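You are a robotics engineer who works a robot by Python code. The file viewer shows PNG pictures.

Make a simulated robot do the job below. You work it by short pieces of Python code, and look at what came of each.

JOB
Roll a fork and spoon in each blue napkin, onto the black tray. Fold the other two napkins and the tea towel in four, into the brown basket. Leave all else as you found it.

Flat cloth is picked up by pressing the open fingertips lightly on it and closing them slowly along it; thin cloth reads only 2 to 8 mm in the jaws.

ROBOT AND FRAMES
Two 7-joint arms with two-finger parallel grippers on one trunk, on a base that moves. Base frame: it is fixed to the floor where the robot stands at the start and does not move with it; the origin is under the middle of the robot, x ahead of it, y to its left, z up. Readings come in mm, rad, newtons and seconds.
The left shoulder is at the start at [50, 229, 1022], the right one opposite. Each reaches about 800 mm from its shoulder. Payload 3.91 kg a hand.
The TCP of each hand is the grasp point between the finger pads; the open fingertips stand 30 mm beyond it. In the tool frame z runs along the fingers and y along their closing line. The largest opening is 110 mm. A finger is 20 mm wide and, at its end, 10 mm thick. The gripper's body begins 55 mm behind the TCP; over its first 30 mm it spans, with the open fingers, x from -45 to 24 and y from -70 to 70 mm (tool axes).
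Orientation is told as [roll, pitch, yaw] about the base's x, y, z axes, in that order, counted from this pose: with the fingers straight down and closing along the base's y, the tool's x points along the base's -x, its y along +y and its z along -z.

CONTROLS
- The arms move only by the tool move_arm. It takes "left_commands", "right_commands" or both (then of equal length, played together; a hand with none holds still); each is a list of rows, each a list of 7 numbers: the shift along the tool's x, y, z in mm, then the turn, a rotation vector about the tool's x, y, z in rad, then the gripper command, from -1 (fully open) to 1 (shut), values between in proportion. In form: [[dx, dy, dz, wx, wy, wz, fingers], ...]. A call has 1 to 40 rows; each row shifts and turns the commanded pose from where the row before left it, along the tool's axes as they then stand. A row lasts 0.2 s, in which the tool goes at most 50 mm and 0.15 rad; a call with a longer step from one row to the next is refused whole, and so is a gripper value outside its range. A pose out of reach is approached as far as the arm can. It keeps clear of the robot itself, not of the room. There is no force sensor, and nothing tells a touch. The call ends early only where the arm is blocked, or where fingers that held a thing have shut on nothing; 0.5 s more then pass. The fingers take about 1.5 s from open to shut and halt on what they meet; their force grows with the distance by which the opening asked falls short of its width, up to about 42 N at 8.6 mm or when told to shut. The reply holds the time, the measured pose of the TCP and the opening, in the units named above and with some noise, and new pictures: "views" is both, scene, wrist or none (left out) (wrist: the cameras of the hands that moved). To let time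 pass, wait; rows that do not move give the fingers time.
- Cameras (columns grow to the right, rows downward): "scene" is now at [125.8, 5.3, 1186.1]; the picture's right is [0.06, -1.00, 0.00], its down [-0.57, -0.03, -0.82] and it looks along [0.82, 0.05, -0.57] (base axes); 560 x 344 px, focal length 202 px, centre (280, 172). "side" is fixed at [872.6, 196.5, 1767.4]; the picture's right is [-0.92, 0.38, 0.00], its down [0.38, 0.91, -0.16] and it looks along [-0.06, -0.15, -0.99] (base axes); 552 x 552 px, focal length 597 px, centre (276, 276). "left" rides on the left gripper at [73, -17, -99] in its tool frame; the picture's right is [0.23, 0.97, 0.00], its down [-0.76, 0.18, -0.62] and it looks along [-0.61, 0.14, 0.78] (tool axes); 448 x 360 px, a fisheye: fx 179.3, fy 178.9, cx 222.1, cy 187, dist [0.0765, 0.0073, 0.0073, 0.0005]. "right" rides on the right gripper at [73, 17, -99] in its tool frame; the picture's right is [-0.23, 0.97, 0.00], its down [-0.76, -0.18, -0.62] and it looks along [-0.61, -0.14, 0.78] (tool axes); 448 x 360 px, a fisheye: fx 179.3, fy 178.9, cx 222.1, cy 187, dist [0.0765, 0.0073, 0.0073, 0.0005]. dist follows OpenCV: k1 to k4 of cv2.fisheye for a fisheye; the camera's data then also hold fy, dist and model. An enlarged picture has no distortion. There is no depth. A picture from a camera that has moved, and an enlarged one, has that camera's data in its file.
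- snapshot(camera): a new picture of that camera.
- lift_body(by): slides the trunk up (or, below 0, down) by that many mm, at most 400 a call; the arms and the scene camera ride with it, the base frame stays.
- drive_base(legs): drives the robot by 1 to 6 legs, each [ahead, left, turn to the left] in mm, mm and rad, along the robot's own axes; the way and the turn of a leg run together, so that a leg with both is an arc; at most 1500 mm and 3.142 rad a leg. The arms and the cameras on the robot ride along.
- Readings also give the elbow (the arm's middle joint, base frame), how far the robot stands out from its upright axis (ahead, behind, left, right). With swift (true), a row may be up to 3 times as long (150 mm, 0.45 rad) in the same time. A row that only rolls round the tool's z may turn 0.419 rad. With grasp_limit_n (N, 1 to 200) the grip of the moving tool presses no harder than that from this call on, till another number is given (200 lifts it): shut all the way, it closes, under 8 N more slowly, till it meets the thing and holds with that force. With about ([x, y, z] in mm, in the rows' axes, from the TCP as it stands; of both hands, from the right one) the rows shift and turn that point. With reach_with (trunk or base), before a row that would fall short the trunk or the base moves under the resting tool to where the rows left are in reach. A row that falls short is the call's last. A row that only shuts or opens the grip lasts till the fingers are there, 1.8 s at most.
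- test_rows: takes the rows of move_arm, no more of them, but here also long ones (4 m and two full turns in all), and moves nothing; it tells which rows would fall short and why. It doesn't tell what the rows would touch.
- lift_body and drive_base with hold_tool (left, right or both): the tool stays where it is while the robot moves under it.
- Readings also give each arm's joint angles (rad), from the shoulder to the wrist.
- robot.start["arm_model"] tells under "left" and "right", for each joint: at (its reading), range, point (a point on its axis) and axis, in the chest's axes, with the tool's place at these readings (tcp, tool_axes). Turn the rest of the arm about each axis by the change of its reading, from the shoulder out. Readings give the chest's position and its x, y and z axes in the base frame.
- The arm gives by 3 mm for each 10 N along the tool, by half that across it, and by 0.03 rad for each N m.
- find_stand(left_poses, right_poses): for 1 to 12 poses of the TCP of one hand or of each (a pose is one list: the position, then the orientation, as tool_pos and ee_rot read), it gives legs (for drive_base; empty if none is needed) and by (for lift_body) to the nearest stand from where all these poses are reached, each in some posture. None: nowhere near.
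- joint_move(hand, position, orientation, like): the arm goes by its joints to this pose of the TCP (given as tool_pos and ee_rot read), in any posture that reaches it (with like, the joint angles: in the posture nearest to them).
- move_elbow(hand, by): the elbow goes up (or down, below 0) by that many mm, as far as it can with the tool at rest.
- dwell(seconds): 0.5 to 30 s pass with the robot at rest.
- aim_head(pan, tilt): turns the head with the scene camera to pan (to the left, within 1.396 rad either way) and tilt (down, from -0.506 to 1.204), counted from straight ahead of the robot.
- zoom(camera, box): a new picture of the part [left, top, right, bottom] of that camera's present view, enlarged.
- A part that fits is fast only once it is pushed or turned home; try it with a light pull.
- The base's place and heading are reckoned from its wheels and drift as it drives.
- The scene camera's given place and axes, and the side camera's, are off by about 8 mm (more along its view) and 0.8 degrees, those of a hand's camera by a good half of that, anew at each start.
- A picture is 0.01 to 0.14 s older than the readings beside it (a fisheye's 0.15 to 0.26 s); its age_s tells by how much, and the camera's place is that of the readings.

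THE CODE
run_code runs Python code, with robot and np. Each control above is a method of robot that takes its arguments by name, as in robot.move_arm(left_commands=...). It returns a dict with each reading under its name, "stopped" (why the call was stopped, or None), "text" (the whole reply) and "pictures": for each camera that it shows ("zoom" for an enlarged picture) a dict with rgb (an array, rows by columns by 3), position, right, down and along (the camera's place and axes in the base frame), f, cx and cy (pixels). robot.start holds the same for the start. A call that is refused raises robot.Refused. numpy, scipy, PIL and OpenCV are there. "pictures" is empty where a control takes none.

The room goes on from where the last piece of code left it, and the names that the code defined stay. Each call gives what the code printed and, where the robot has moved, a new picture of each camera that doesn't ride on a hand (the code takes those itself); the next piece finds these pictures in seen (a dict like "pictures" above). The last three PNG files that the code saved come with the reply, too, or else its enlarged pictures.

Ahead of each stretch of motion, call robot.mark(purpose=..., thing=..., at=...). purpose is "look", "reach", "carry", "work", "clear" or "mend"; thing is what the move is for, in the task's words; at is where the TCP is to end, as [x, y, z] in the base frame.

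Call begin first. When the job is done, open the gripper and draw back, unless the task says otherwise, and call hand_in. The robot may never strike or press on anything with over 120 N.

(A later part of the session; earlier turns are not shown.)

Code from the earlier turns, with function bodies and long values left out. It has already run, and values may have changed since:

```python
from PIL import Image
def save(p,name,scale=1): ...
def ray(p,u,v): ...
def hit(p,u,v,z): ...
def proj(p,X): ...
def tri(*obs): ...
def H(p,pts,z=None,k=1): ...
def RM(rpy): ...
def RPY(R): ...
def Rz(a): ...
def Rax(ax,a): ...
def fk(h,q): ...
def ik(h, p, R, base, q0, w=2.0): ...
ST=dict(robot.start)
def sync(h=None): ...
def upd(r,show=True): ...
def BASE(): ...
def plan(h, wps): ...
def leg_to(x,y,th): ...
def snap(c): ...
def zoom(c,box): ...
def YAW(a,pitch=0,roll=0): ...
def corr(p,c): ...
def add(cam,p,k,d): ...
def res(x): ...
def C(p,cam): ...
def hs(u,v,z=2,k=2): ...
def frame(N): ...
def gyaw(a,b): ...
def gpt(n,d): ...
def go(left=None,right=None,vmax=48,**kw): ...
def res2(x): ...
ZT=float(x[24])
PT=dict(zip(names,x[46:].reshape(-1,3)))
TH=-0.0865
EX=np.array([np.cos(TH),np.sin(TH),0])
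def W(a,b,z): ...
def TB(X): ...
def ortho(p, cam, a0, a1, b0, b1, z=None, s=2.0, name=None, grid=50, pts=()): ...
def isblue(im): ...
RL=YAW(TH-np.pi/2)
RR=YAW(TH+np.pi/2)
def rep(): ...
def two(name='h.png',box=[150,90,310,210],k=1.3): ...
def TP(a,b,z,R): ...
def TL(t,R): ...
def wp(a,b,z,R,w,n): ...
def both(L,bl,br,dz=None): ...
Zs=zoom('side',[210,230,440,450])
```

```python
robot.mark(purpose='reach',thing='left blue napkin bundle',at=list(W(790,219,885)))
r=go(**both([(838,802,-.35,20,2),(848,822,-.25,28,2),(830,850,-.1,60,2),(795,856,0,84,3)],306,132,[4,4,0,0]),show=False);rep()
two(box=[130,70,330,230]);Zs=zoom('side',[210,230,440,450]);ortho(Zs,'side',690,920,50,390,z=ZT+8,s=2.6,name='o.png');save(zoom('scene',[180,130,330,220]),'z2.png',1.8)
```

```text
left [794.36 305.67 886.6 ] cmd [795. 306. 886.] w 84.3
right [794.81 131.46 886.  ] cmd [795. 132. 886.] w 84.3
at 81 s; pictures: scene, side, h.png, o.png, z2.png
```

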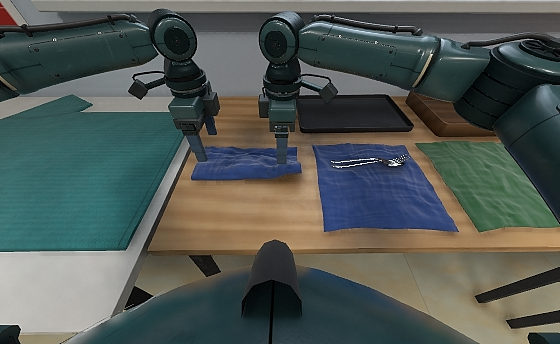

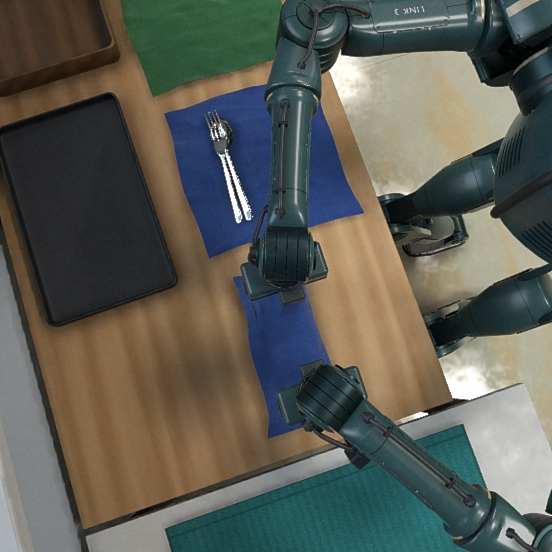

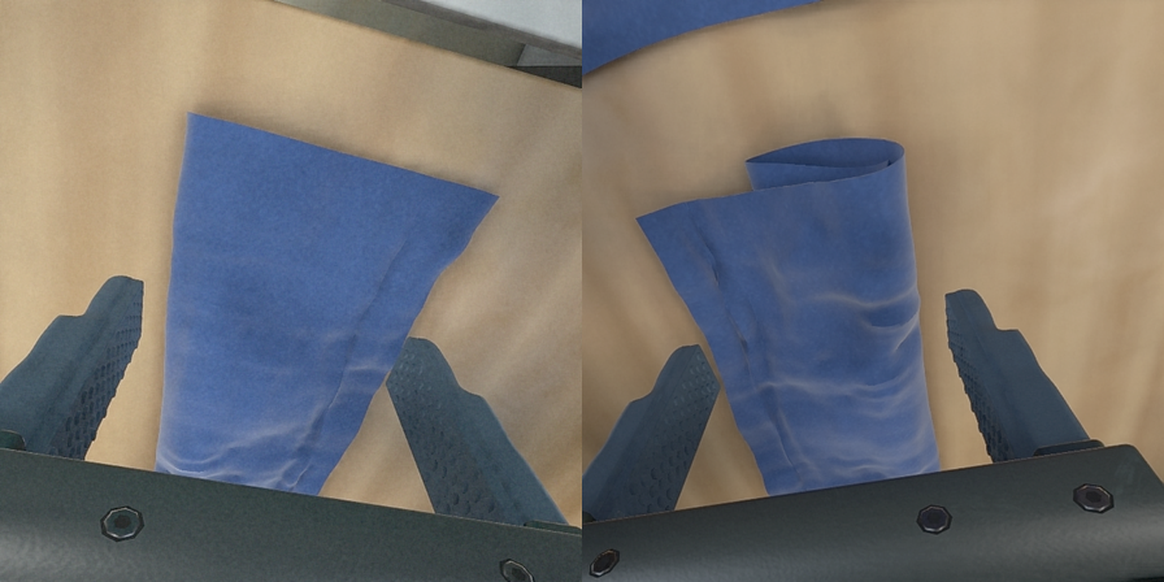

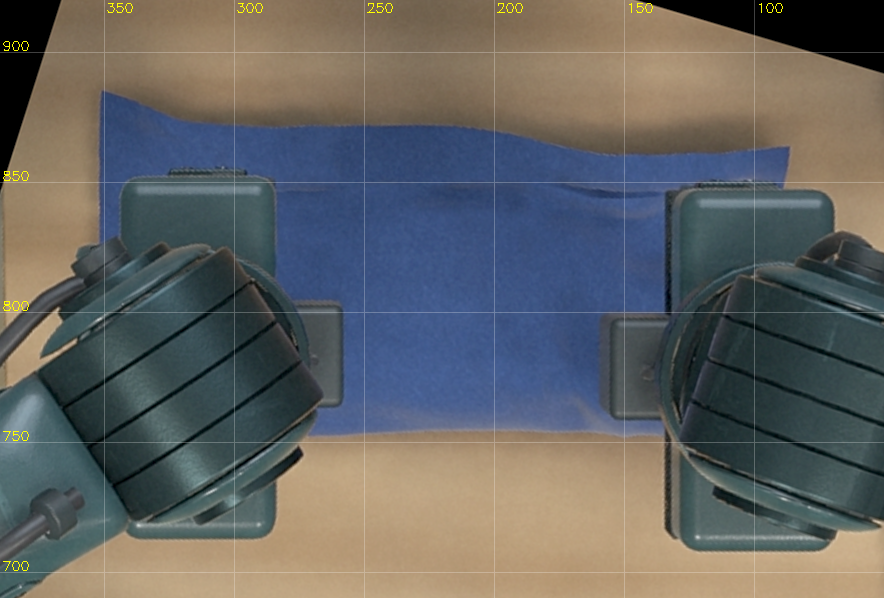

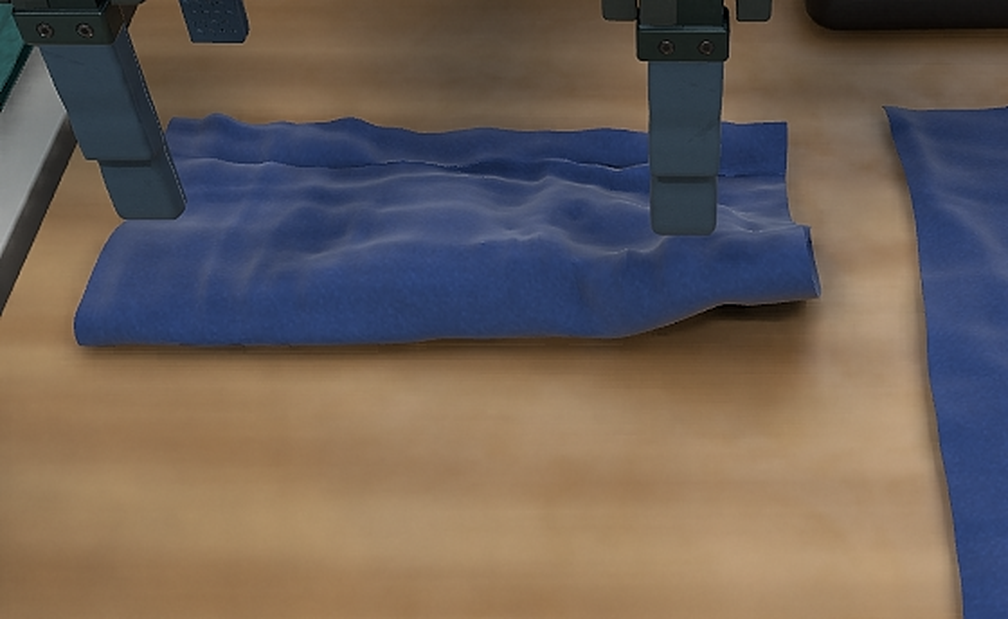

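```python
RLo=Rax(EX,-0.15)@RL;RRo=Rax(EX,0.15)@RR   # leaning outward
print(TB(RLo[:,2]),TB(RRo[:,2]))
w=dict(left=[wp(787,303,812,RLo,80,3),wp(787,303,790,RLo,80,2),wp(787,303,784.5,RLo,80,2)],right=[wp(787,198,815,RRo,80,3),wp(787,198,790,RRo,80,2),wp(787,198,784.8,RRo,80,2)])
go(**w,test=True);r=go(**w,show=False);rep()
two(box=[120,60,340,230]);save(zoom('scene',[180,130,330,220]),'z2.png',1.8)
```

```text
[-0.   -0.15 -0.99] [ 0.    0.15 -0.99]
left_commands 7 max step 16.8 0.05
right_commands 7 max step 33.9 0.05
every row is in reach
left [786.64 306.81 814.4 ] cmd [787.   307.48 814.16] w 81.3
right [787.17 193.03 814.  ] cmd [787.   193.52 814.46] w 79.9
at 83 s; pictures: scene, side, h.png, z2.png
```

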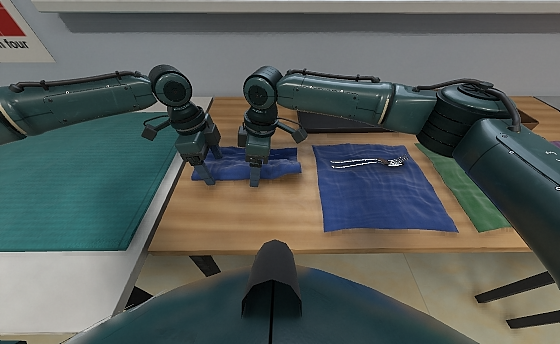

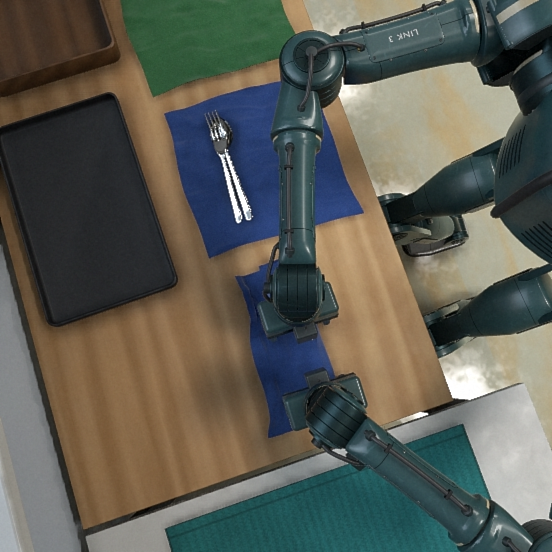

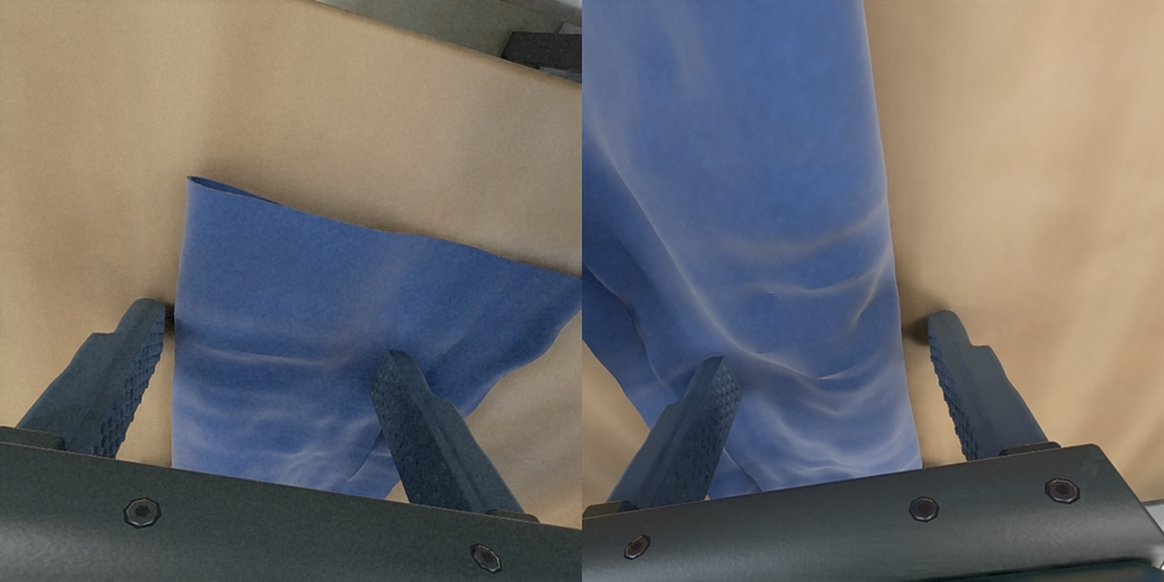

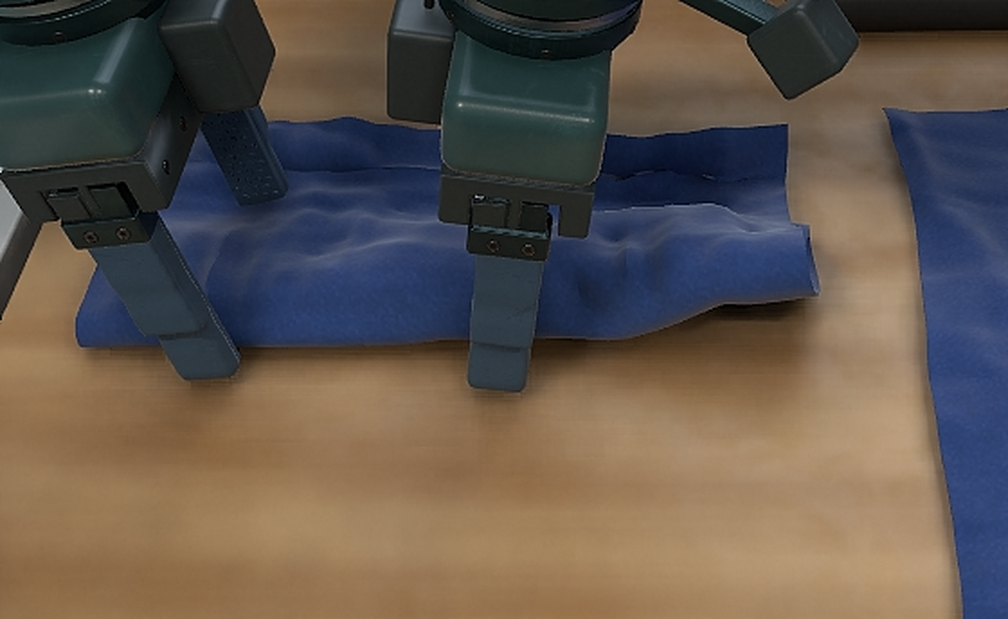

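```python
robot.mark(purpose='work',thing='roll left blue napkin: gather the roll',at=list(W(790,250,814)))
r=go(left=[wp(790,303,783.7,RLo,40,5),wp(790,303,783.7,RLo,0,6),wp(790,303,783.7,RLo,0,1)],right=[wp(790,198,784.2,RRo,40,5),wp(790,198,784.2,RRo,0,6),wp(790,198,784.2,RRo,0,1)],show=False,grasp_limit_n=18);rep()
two(box=[120,40,340,230]);save(zoom('scene',[180,130,330,220]),'z2.png',1.8)
```

```text
left [790.95 306.88 817.1 ] cmd [790.   307.48 813.36] w 5.8
right [790.09 194.08 814.1 ] cmd [790.   193.52 813.86] w 9.9
at 90 s; pictures: scene, side, h.png, z2.png
```

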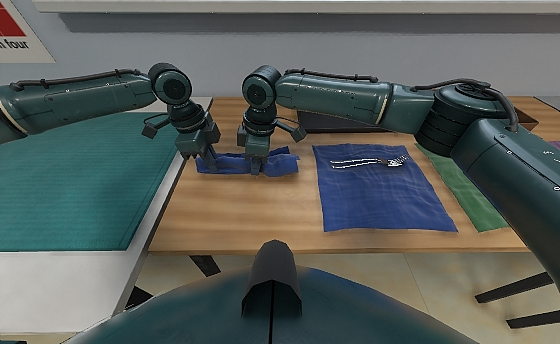

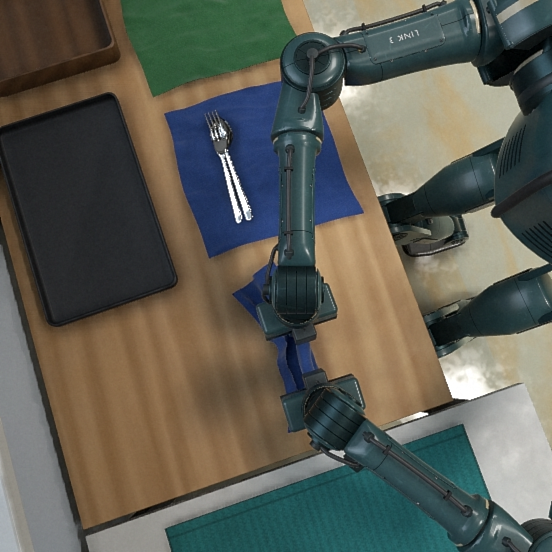

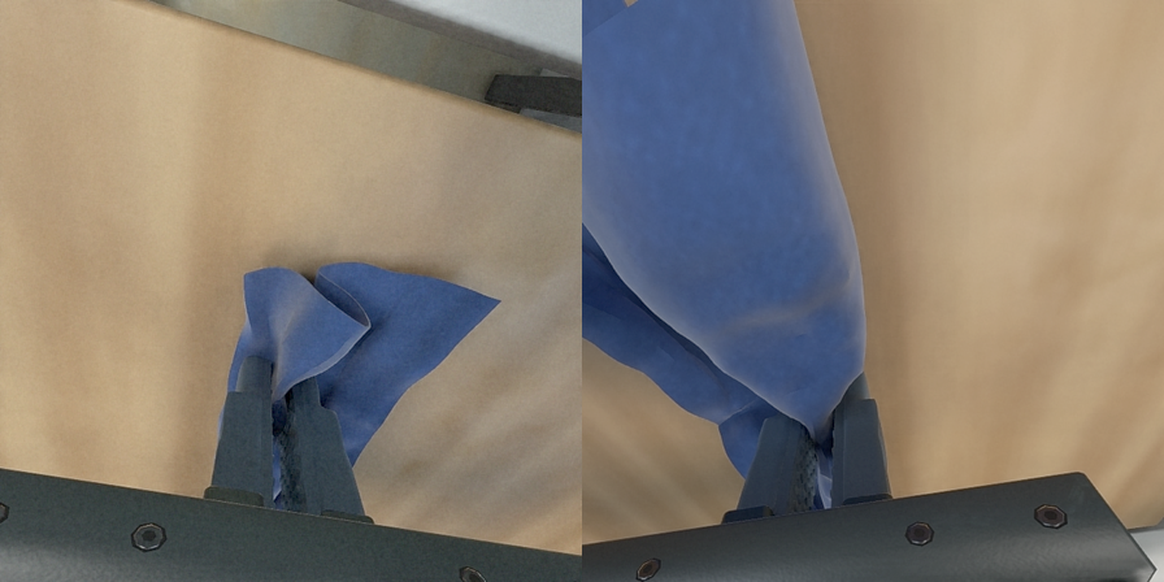

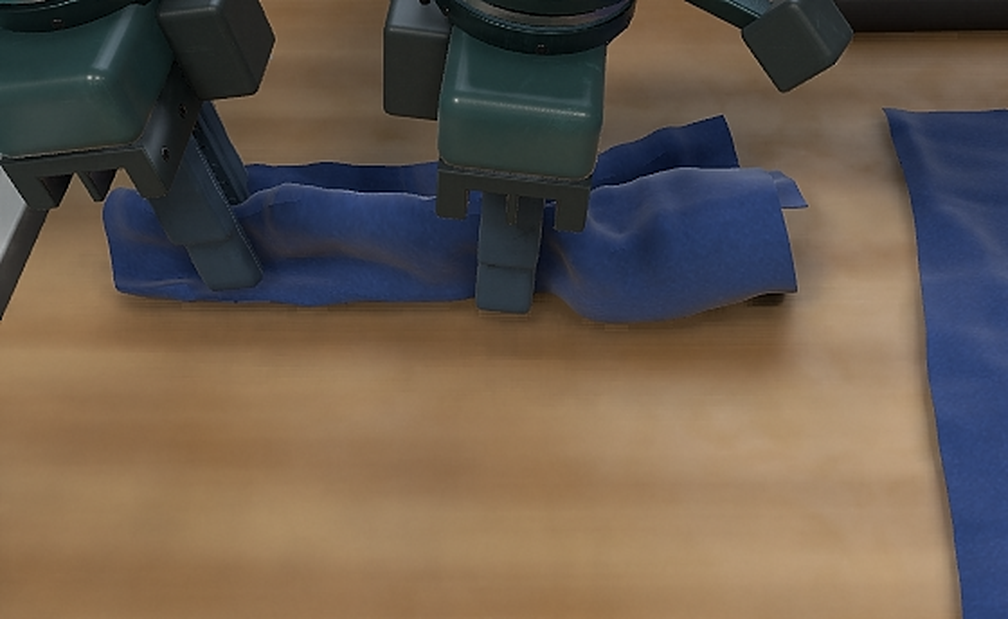

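```python
robot.mark(purpose='carry',thing='left roll onto the black tray',at=list(W(1075,-20,825)))
r=go(left=[wp(795,303,805,RLo,0,2),wp(840,303,868,TL(.2,RLo),0,5)],right=[wp(795,198,803,RRo,0,2),wp(840,198,866,TL(.2,RRo),0,5)],show=False);rep()
two(box=[120,40,340,230]);save(zoom('scene',[180,90,330,190]),'z2.png',1.8)
```

```text
left [834.31 306.83 897.3 ] cmd [834.11 307.48 897.07] w 5.8
right [834.42 193.31 894.4 ] cmd [834.11 193.52 895.07] w 8.8
at 92 s; pictures: scene, side, h.png, z2.png
```

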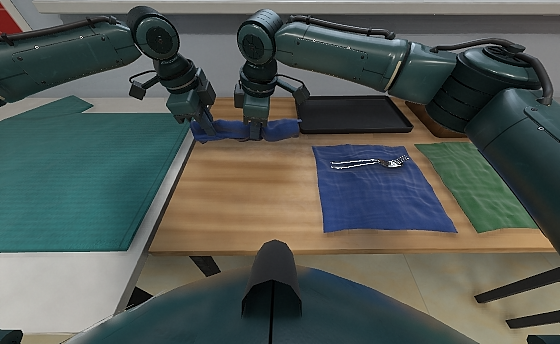

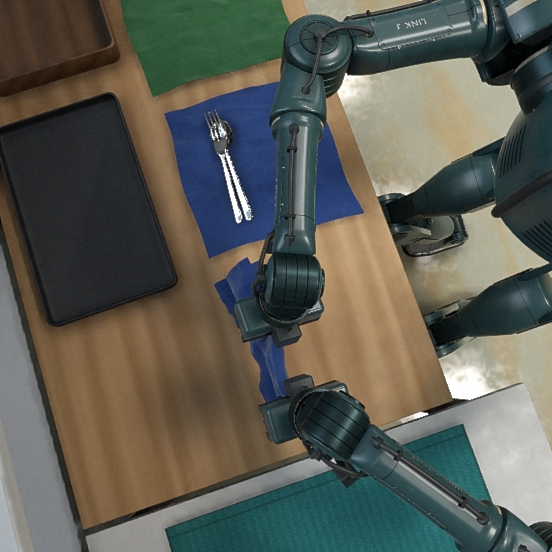

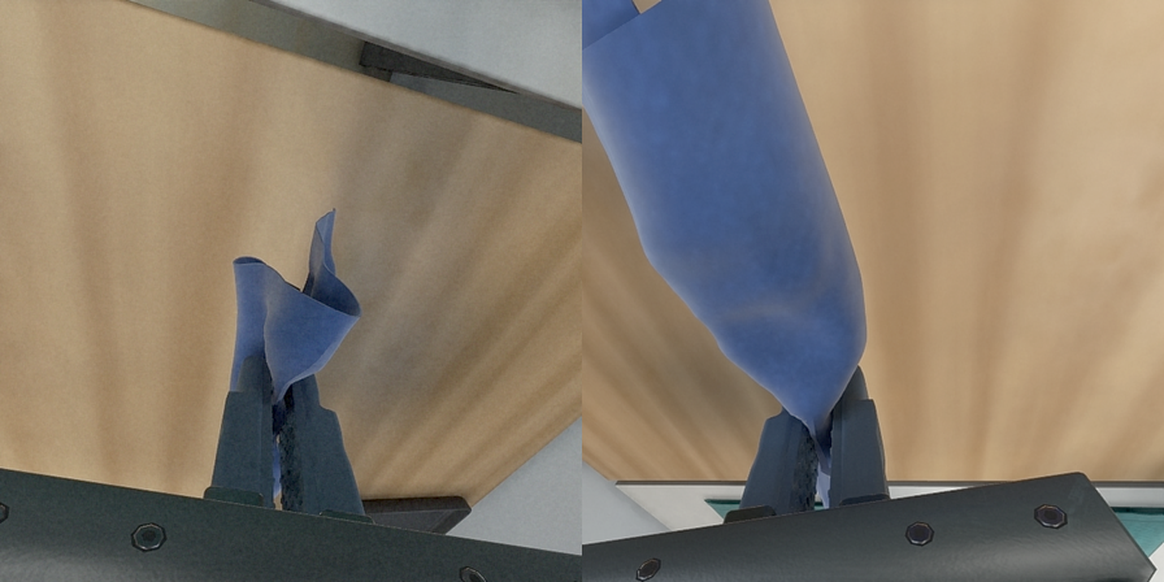

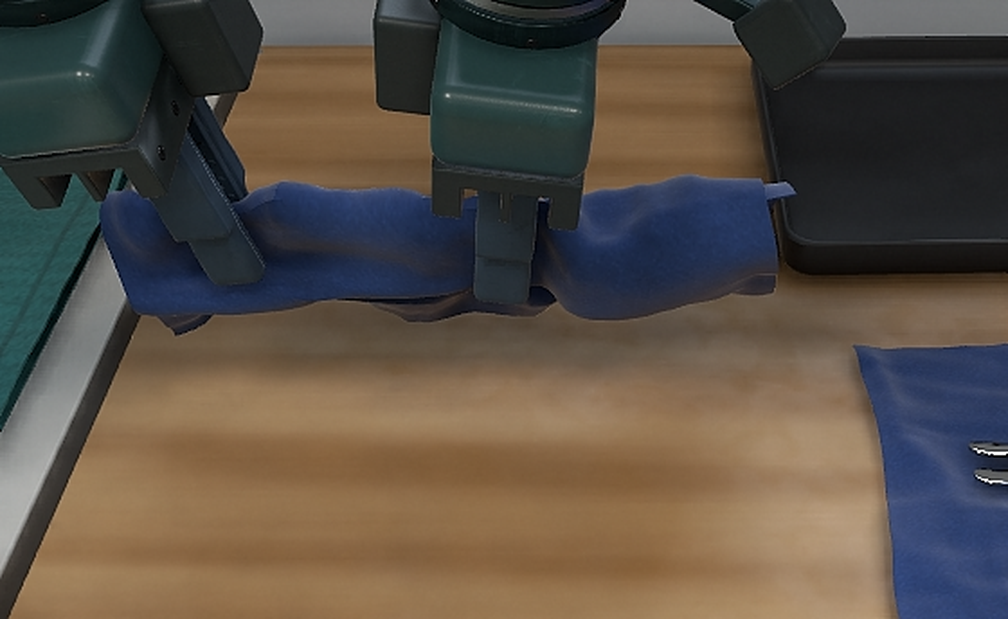

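```python
t=W(345,-80,0);r=robot.drive_base(legs=[leg_to(t[0],t[1],TH)]);upd(r,False);sync();rep();print(BASE())
Z6=zoom('scene',[140,70,420,260]);save(Z6,'z2.png',2.2)
ortho(Z6,'scene',590,1220,-420,200,s=1.5,name='o.png',pts=[TB(PT[n])[:2] for n in('B_fl','B_fr','B_nl','B_nr','G_fl','G_nl')]);
```

```text
left [867.41  87.16 897.5 ] cmd [867.41  87.16 897.5 ] w 5.8
right [867.45 -26.66 894.7 ] cmd [867.45 -26.66 894.7 ] w 8.8
(337.8, -110.1, -0.084, 1026.0)
at 100 s; pictures: scene, side, z2.png, o.png
```

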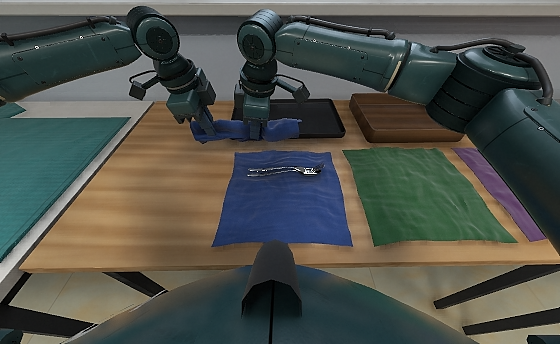

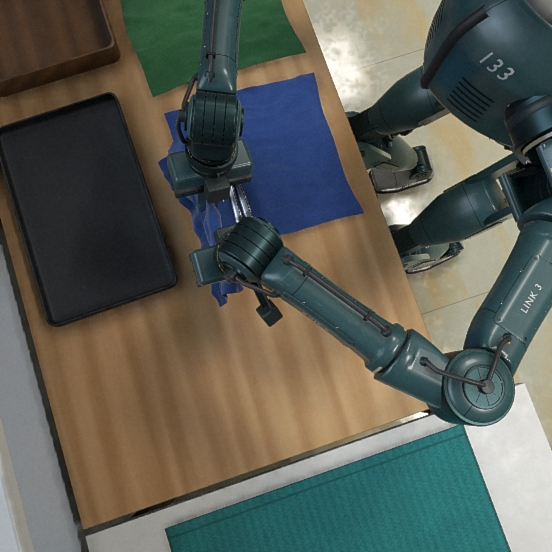

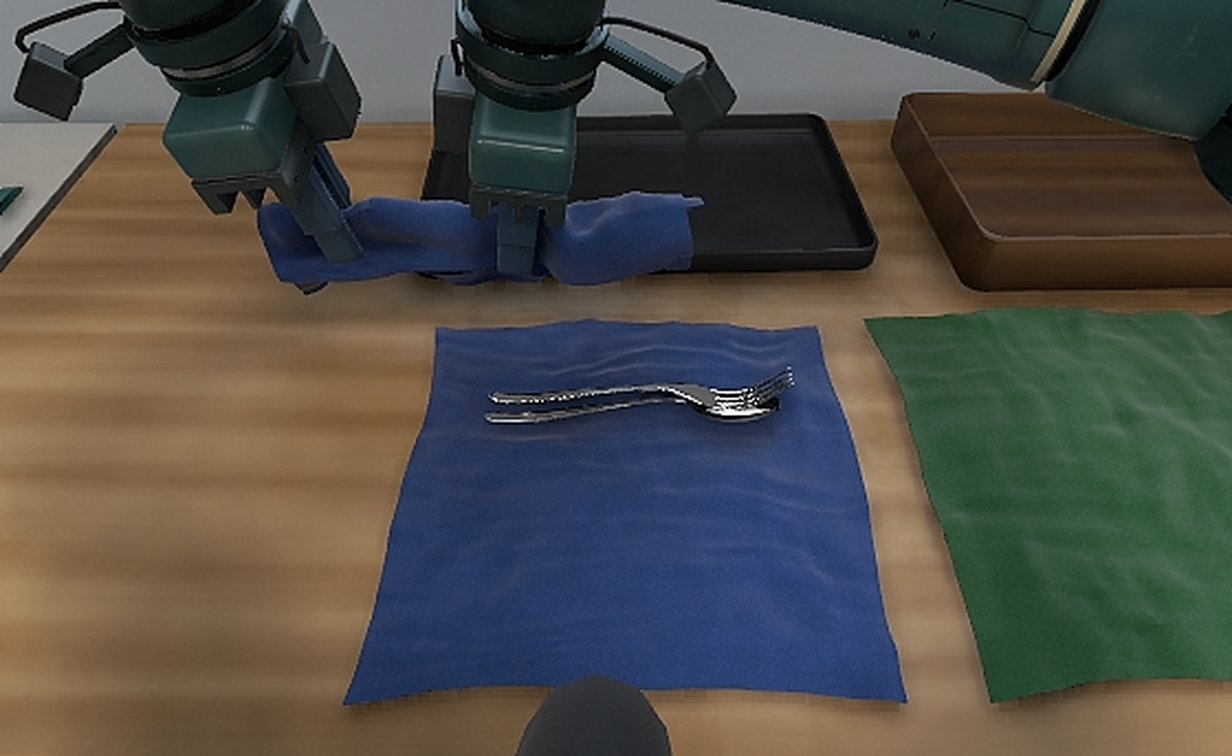

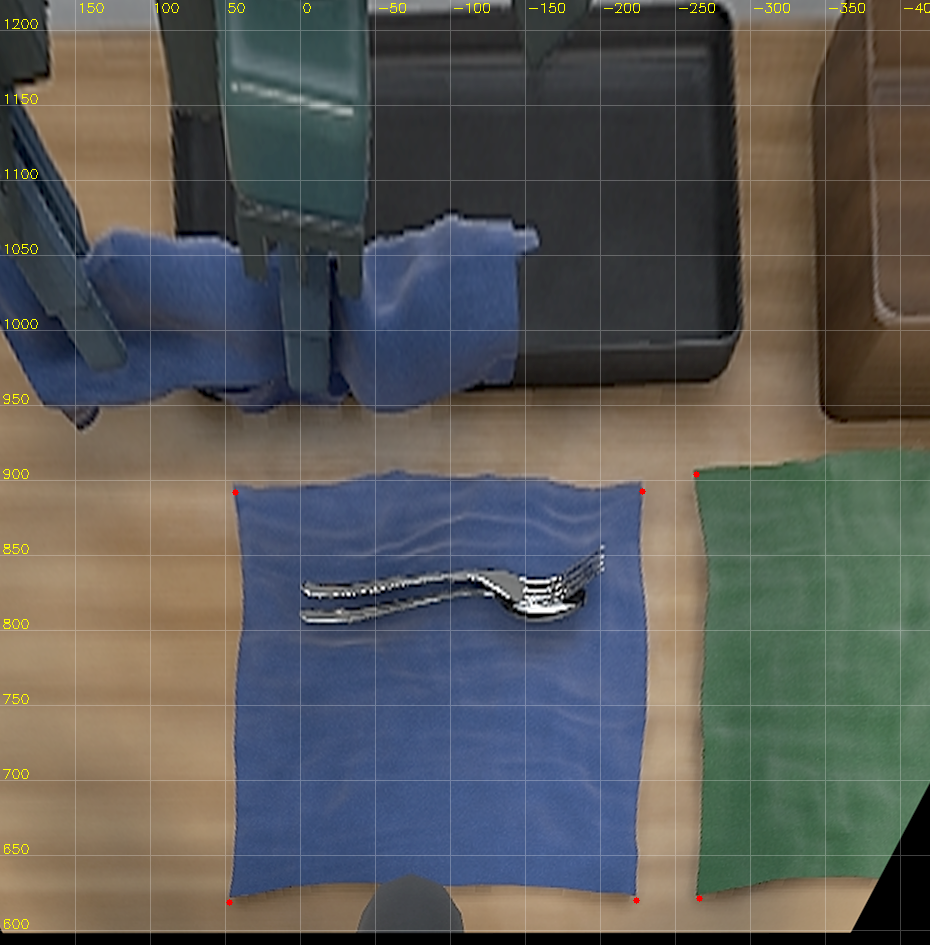

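```python
def both2(L,bl,br,dz=0):
    return dict(left=[wp(a,bl+db,z,TL(t,RLo),w,n) for (a,db,z,t,w,n) in L],right=[wp(a,br+db,z+dz,TL(t,RRo),w,n) for (a,db,z,t,w,n) in L])
w=both2([(990,15,866,.25,0,5),(1035,0,832,.3,0,3),(1052,0,814,.38,0,2),(1080,0,805,.55,0,3),(1108,0,802,.72,0,3)],-22,-127,-1)
go(**w,test=True);r=go(**w,show=False);rep()
two(box=[120,40,340,230]);Zs=zoom('side',[0,90,240,330]);ortho(Zs,'side',930,1200,-310,100,z=ZT+12,s=2.4,name='o.png');
```

```text
left_commands 16 max step 36.9 0.057
right_commands 16 max step 36.9 0.057
every row is in reach
left [1088.38  -17.44  824.6 ] cmd [1088.44  -17.52  824.3 ] w 5.8
right [1088.72 -131.33  823.4 ] cmd [1088.44 -131.48  823.3 ] w 6.8
at 104 s; pictures: scene, side, h.png, o.png
```

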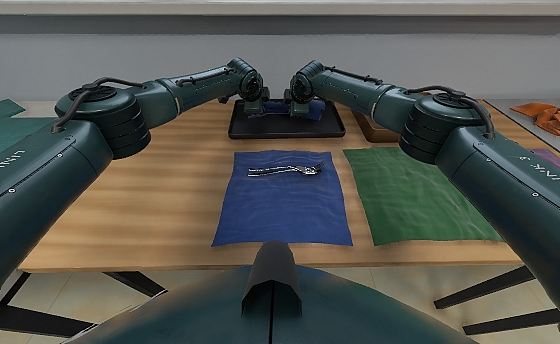

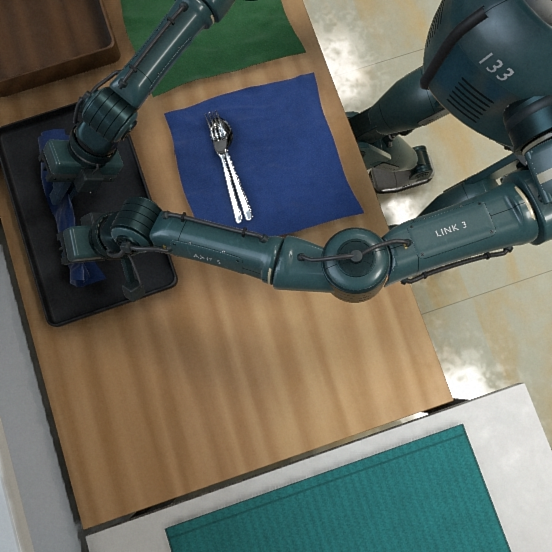

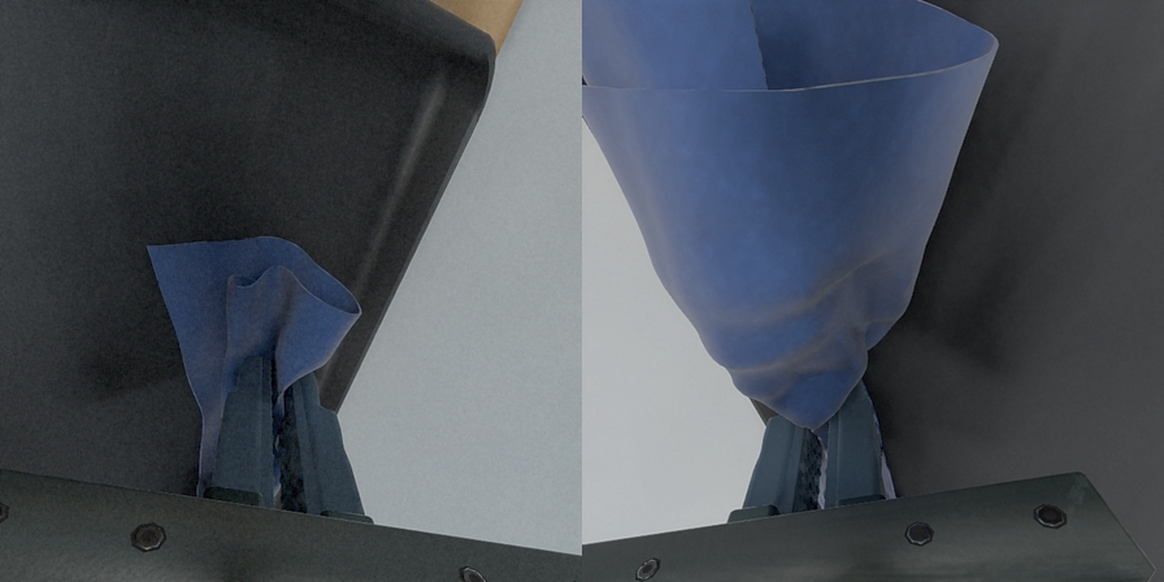

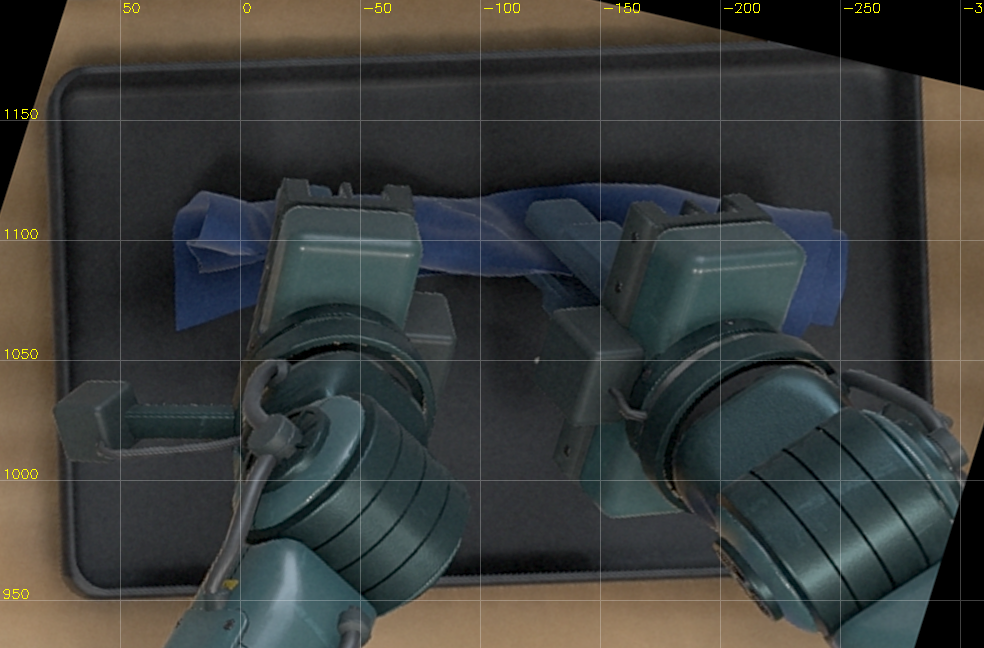

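```python
robot.mark(purpose='clear',thing='left roll on the black tray',at=list(W(900,-90,890)))
w=both2([(1110,0,799,.72,0,1),(1119,0,807,.72,30,3),(1102,0,828,.72,36,2),(1060,0,862,.6,36,2)],-22,-127,-1)
w['left']+=[wp(880,-3,850,RL,28,6)];w['right']+=[wp(880,-179,850,RR,28,6)]
r=go(**w,show=False,grasp_limit_n=200);rep()
Zs=zoom('side',[0,90,240,330]);ortho(Zs,'side',930,1200,-310,100,z=ZT+12,s=2.4,name='o.png');save(zoom('scene',[215,85,355,155]),'z2.png',1.8)
a,b=two(box=[100,40,360,230])
```

```text
left [879.68  -3.41 880.  ] cmd [880.  -3. 880.] w 28.2
right [ 879.56 -179.08  880.3 ] cmd [ 880. -179.  880.] w 28.2
at 107 s; pictures: scene, side, o.png, z2.png, h.png
```

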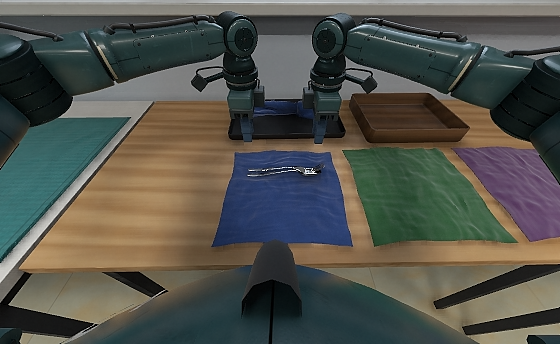

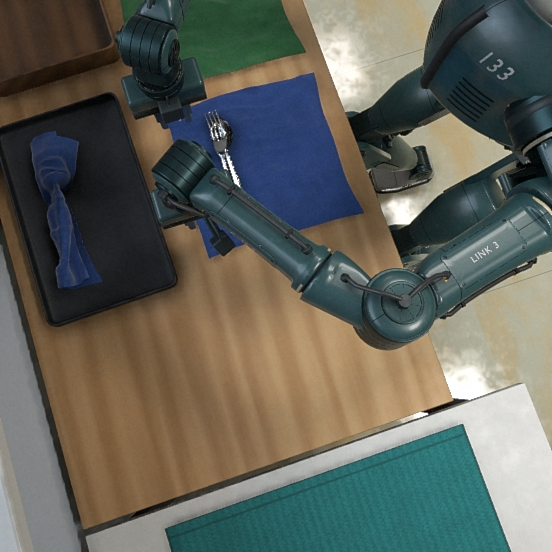

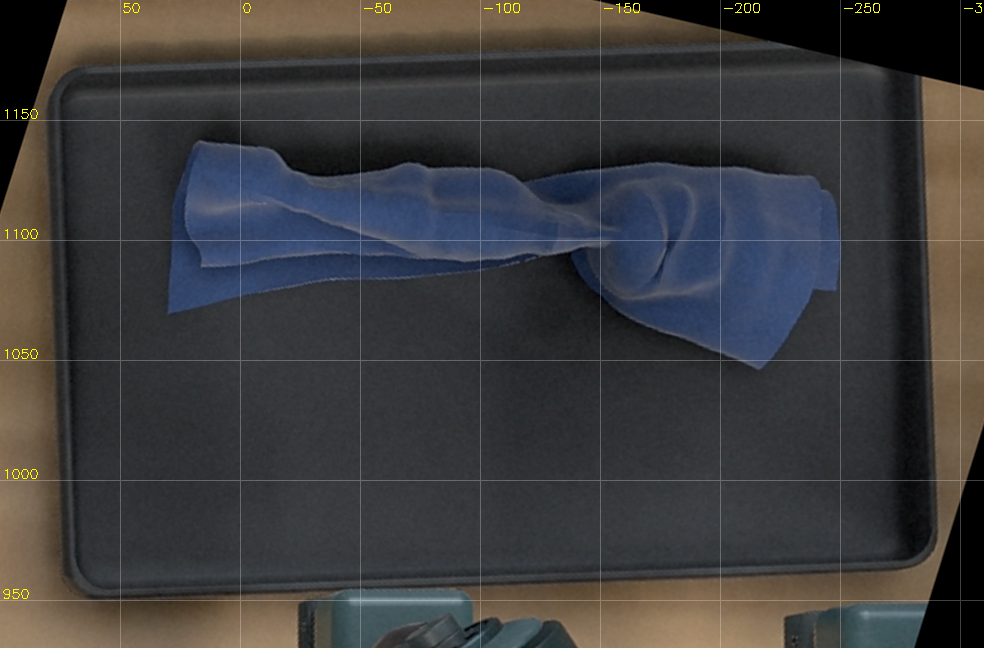

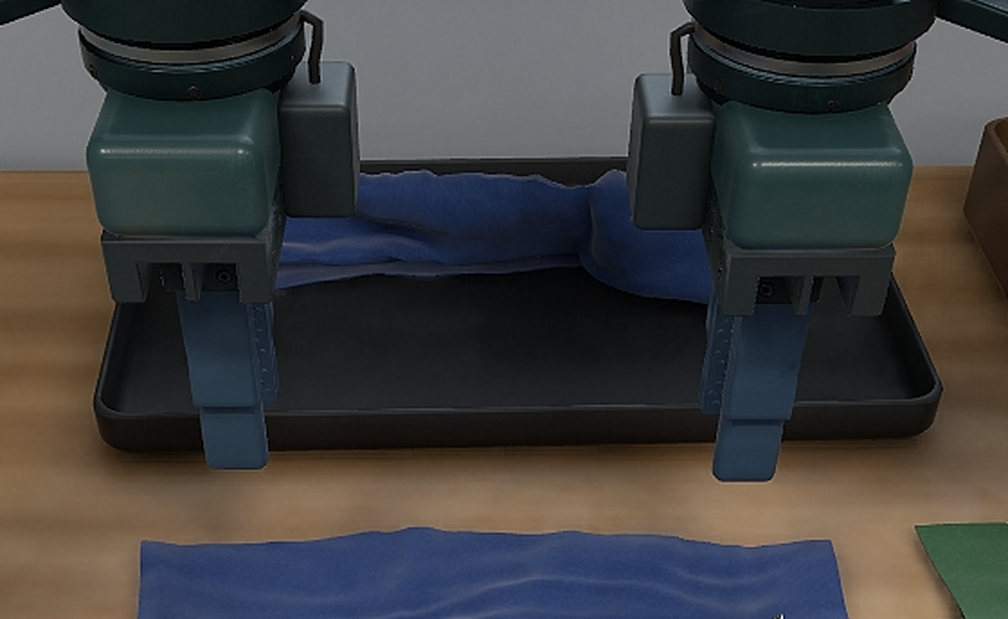

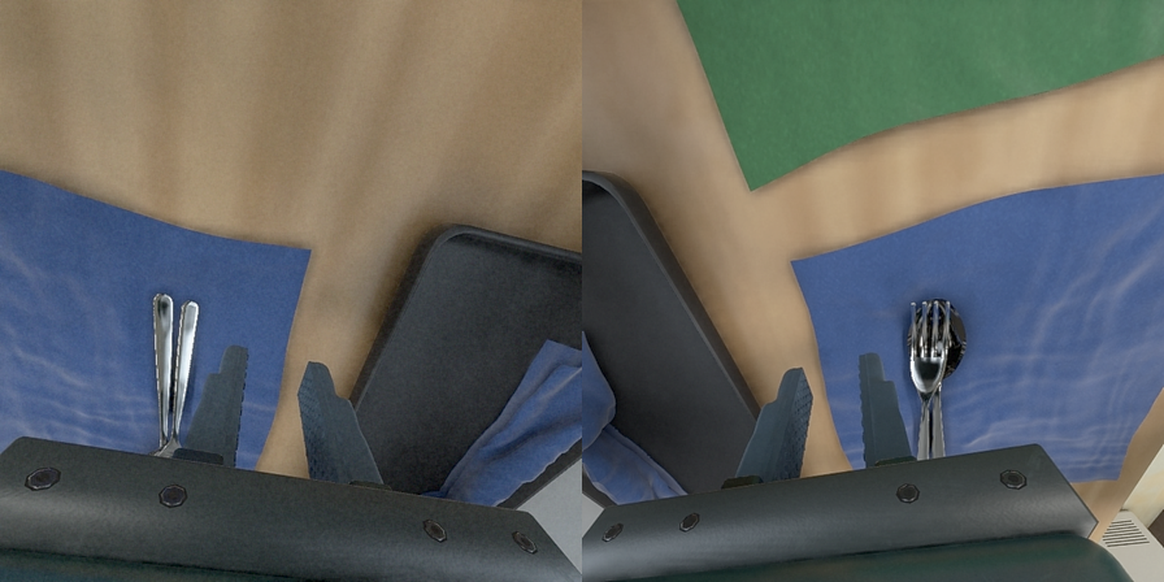

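```python
ia=ortho(a,'left',760,930,-60,70,s=4,name='o1.png',grid=25);ib=ortho(b,'right',760,930,-250,-120,s=4,name='o2.png',grid=25)
Image.fromarray(np.hstack([np.array(Image.open('o1.png')),np.array(Image.open('o2.png'))])).save('o.png')
for im,b1,bs in((ia,70,(30,20,10)),(ib,-120,(-215,-205,-195))):
    m=isblue(im)
    for bb in bs: i=np.where(m[:,int((b1-bb)*4)])[0];print(bb,930-i.min()/4)
import os;os.remove('o1.png');os.remove('o2.png')
```

```text
30 892.25
20 892.25
10 892.5
-215 896.25
-205 895.5
-195 895.0
at 107 s; pictures: o.png
```

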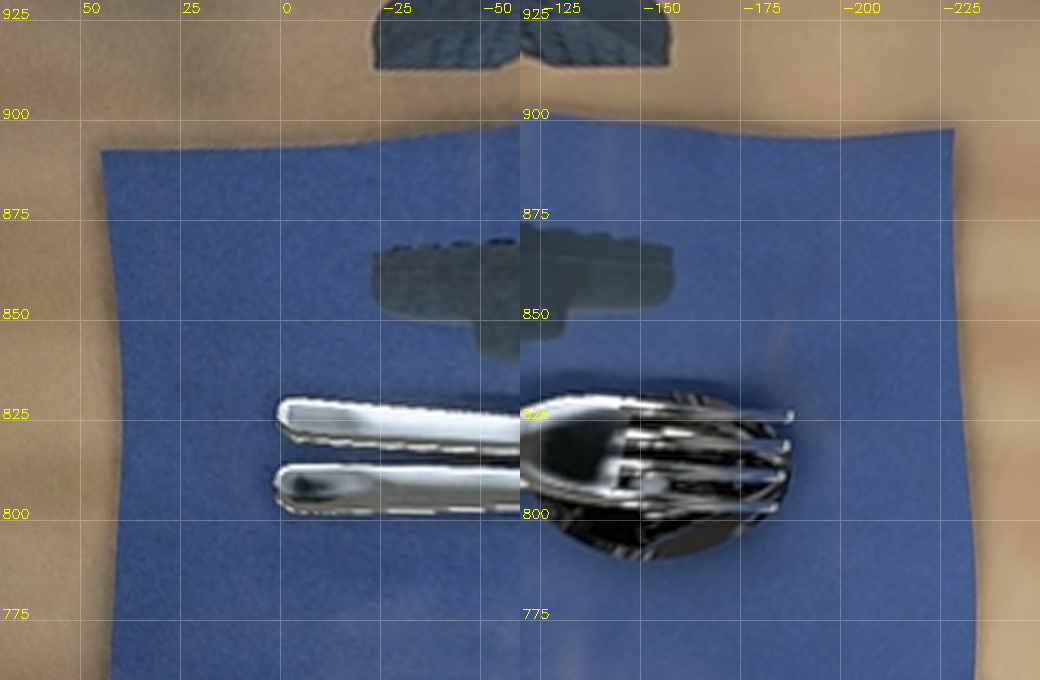

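```python
robot.mark(purpose='reach',thing='far edge of right blue napkin',at=list(W(873,-90,812)))
r=go(left=[(W(872.5,-3,835),RL,27,2),(W(872.5,-3,817),None,27,2),(W(872.5,-3,810.5),None,27,2)],right=[(W(875,-179,835),RR,27,2),(W(875,-179,817),None,27,2),(W(875,-179,811),None,27,2)],show=False);rep()
```

```text
left [872.14  -3.27 812.1 ] cmd [872.5  -3.  810.5] w 26.5
right [ 875.12 -178.77  813.2 ] cmd [ 875. -179.  811.] w 25.2
at 109 s; pictures: scene, side
```

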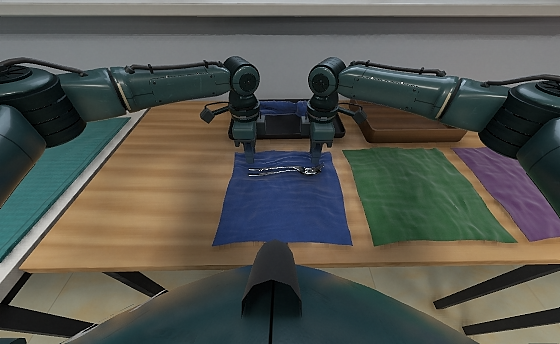

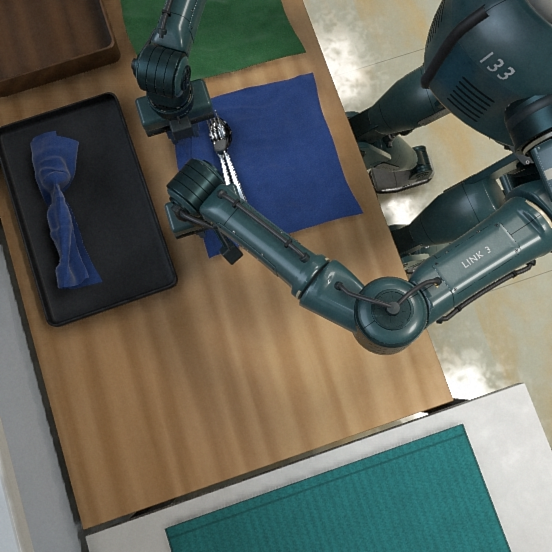

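```python
robot.mark(purpose='work',thing='roll right blue napkin: first flap over the cutlery',at=list(W(750,-90,825)))
r=go(left=[(W(863,-3,810.3),None,0,6),(None,None,0,1)],right=[(W(865,-179,811.2),None,0,6),(None,None,0,1)],show=False);rep()
two('h0.png')
if min(ST['left_grip_width'],ST['right_grip_width'])>1.0:
    r=go(**both([(858,797,.08,0,2),(838,813,.3,0,3),(810,814,.55,0,3),(787,806,.7,0,2),(772,800,.7,0,2)],-3,-179,[1,8,13,17,17]),show=False);rep()
    two(box=[130,70,330,230]);Zs=zoom('side',[150,60,380,280]);ortho(Zs,'side',590,920,-260,80,z=ZT+10,s=2.6,name='o.png');
```

```text
left [863.22  -3.34 812.1 ] cmd [863.   -3.  810.3] w 1.7
right [ 865.26 -178.52  813.1 ] cmd [ 865.  -179.   811.2] w 1.7
left [752.72  -3.48 823.5 ] cmd [752.67  -3.   822.95] w 1.7
right [ 753.06 -178.81  840.  ] cmd [ 752.67 -179.    839.95] w 1.7
at 114 s; pictures: scene, side, h0.png, h.png, o.png
```

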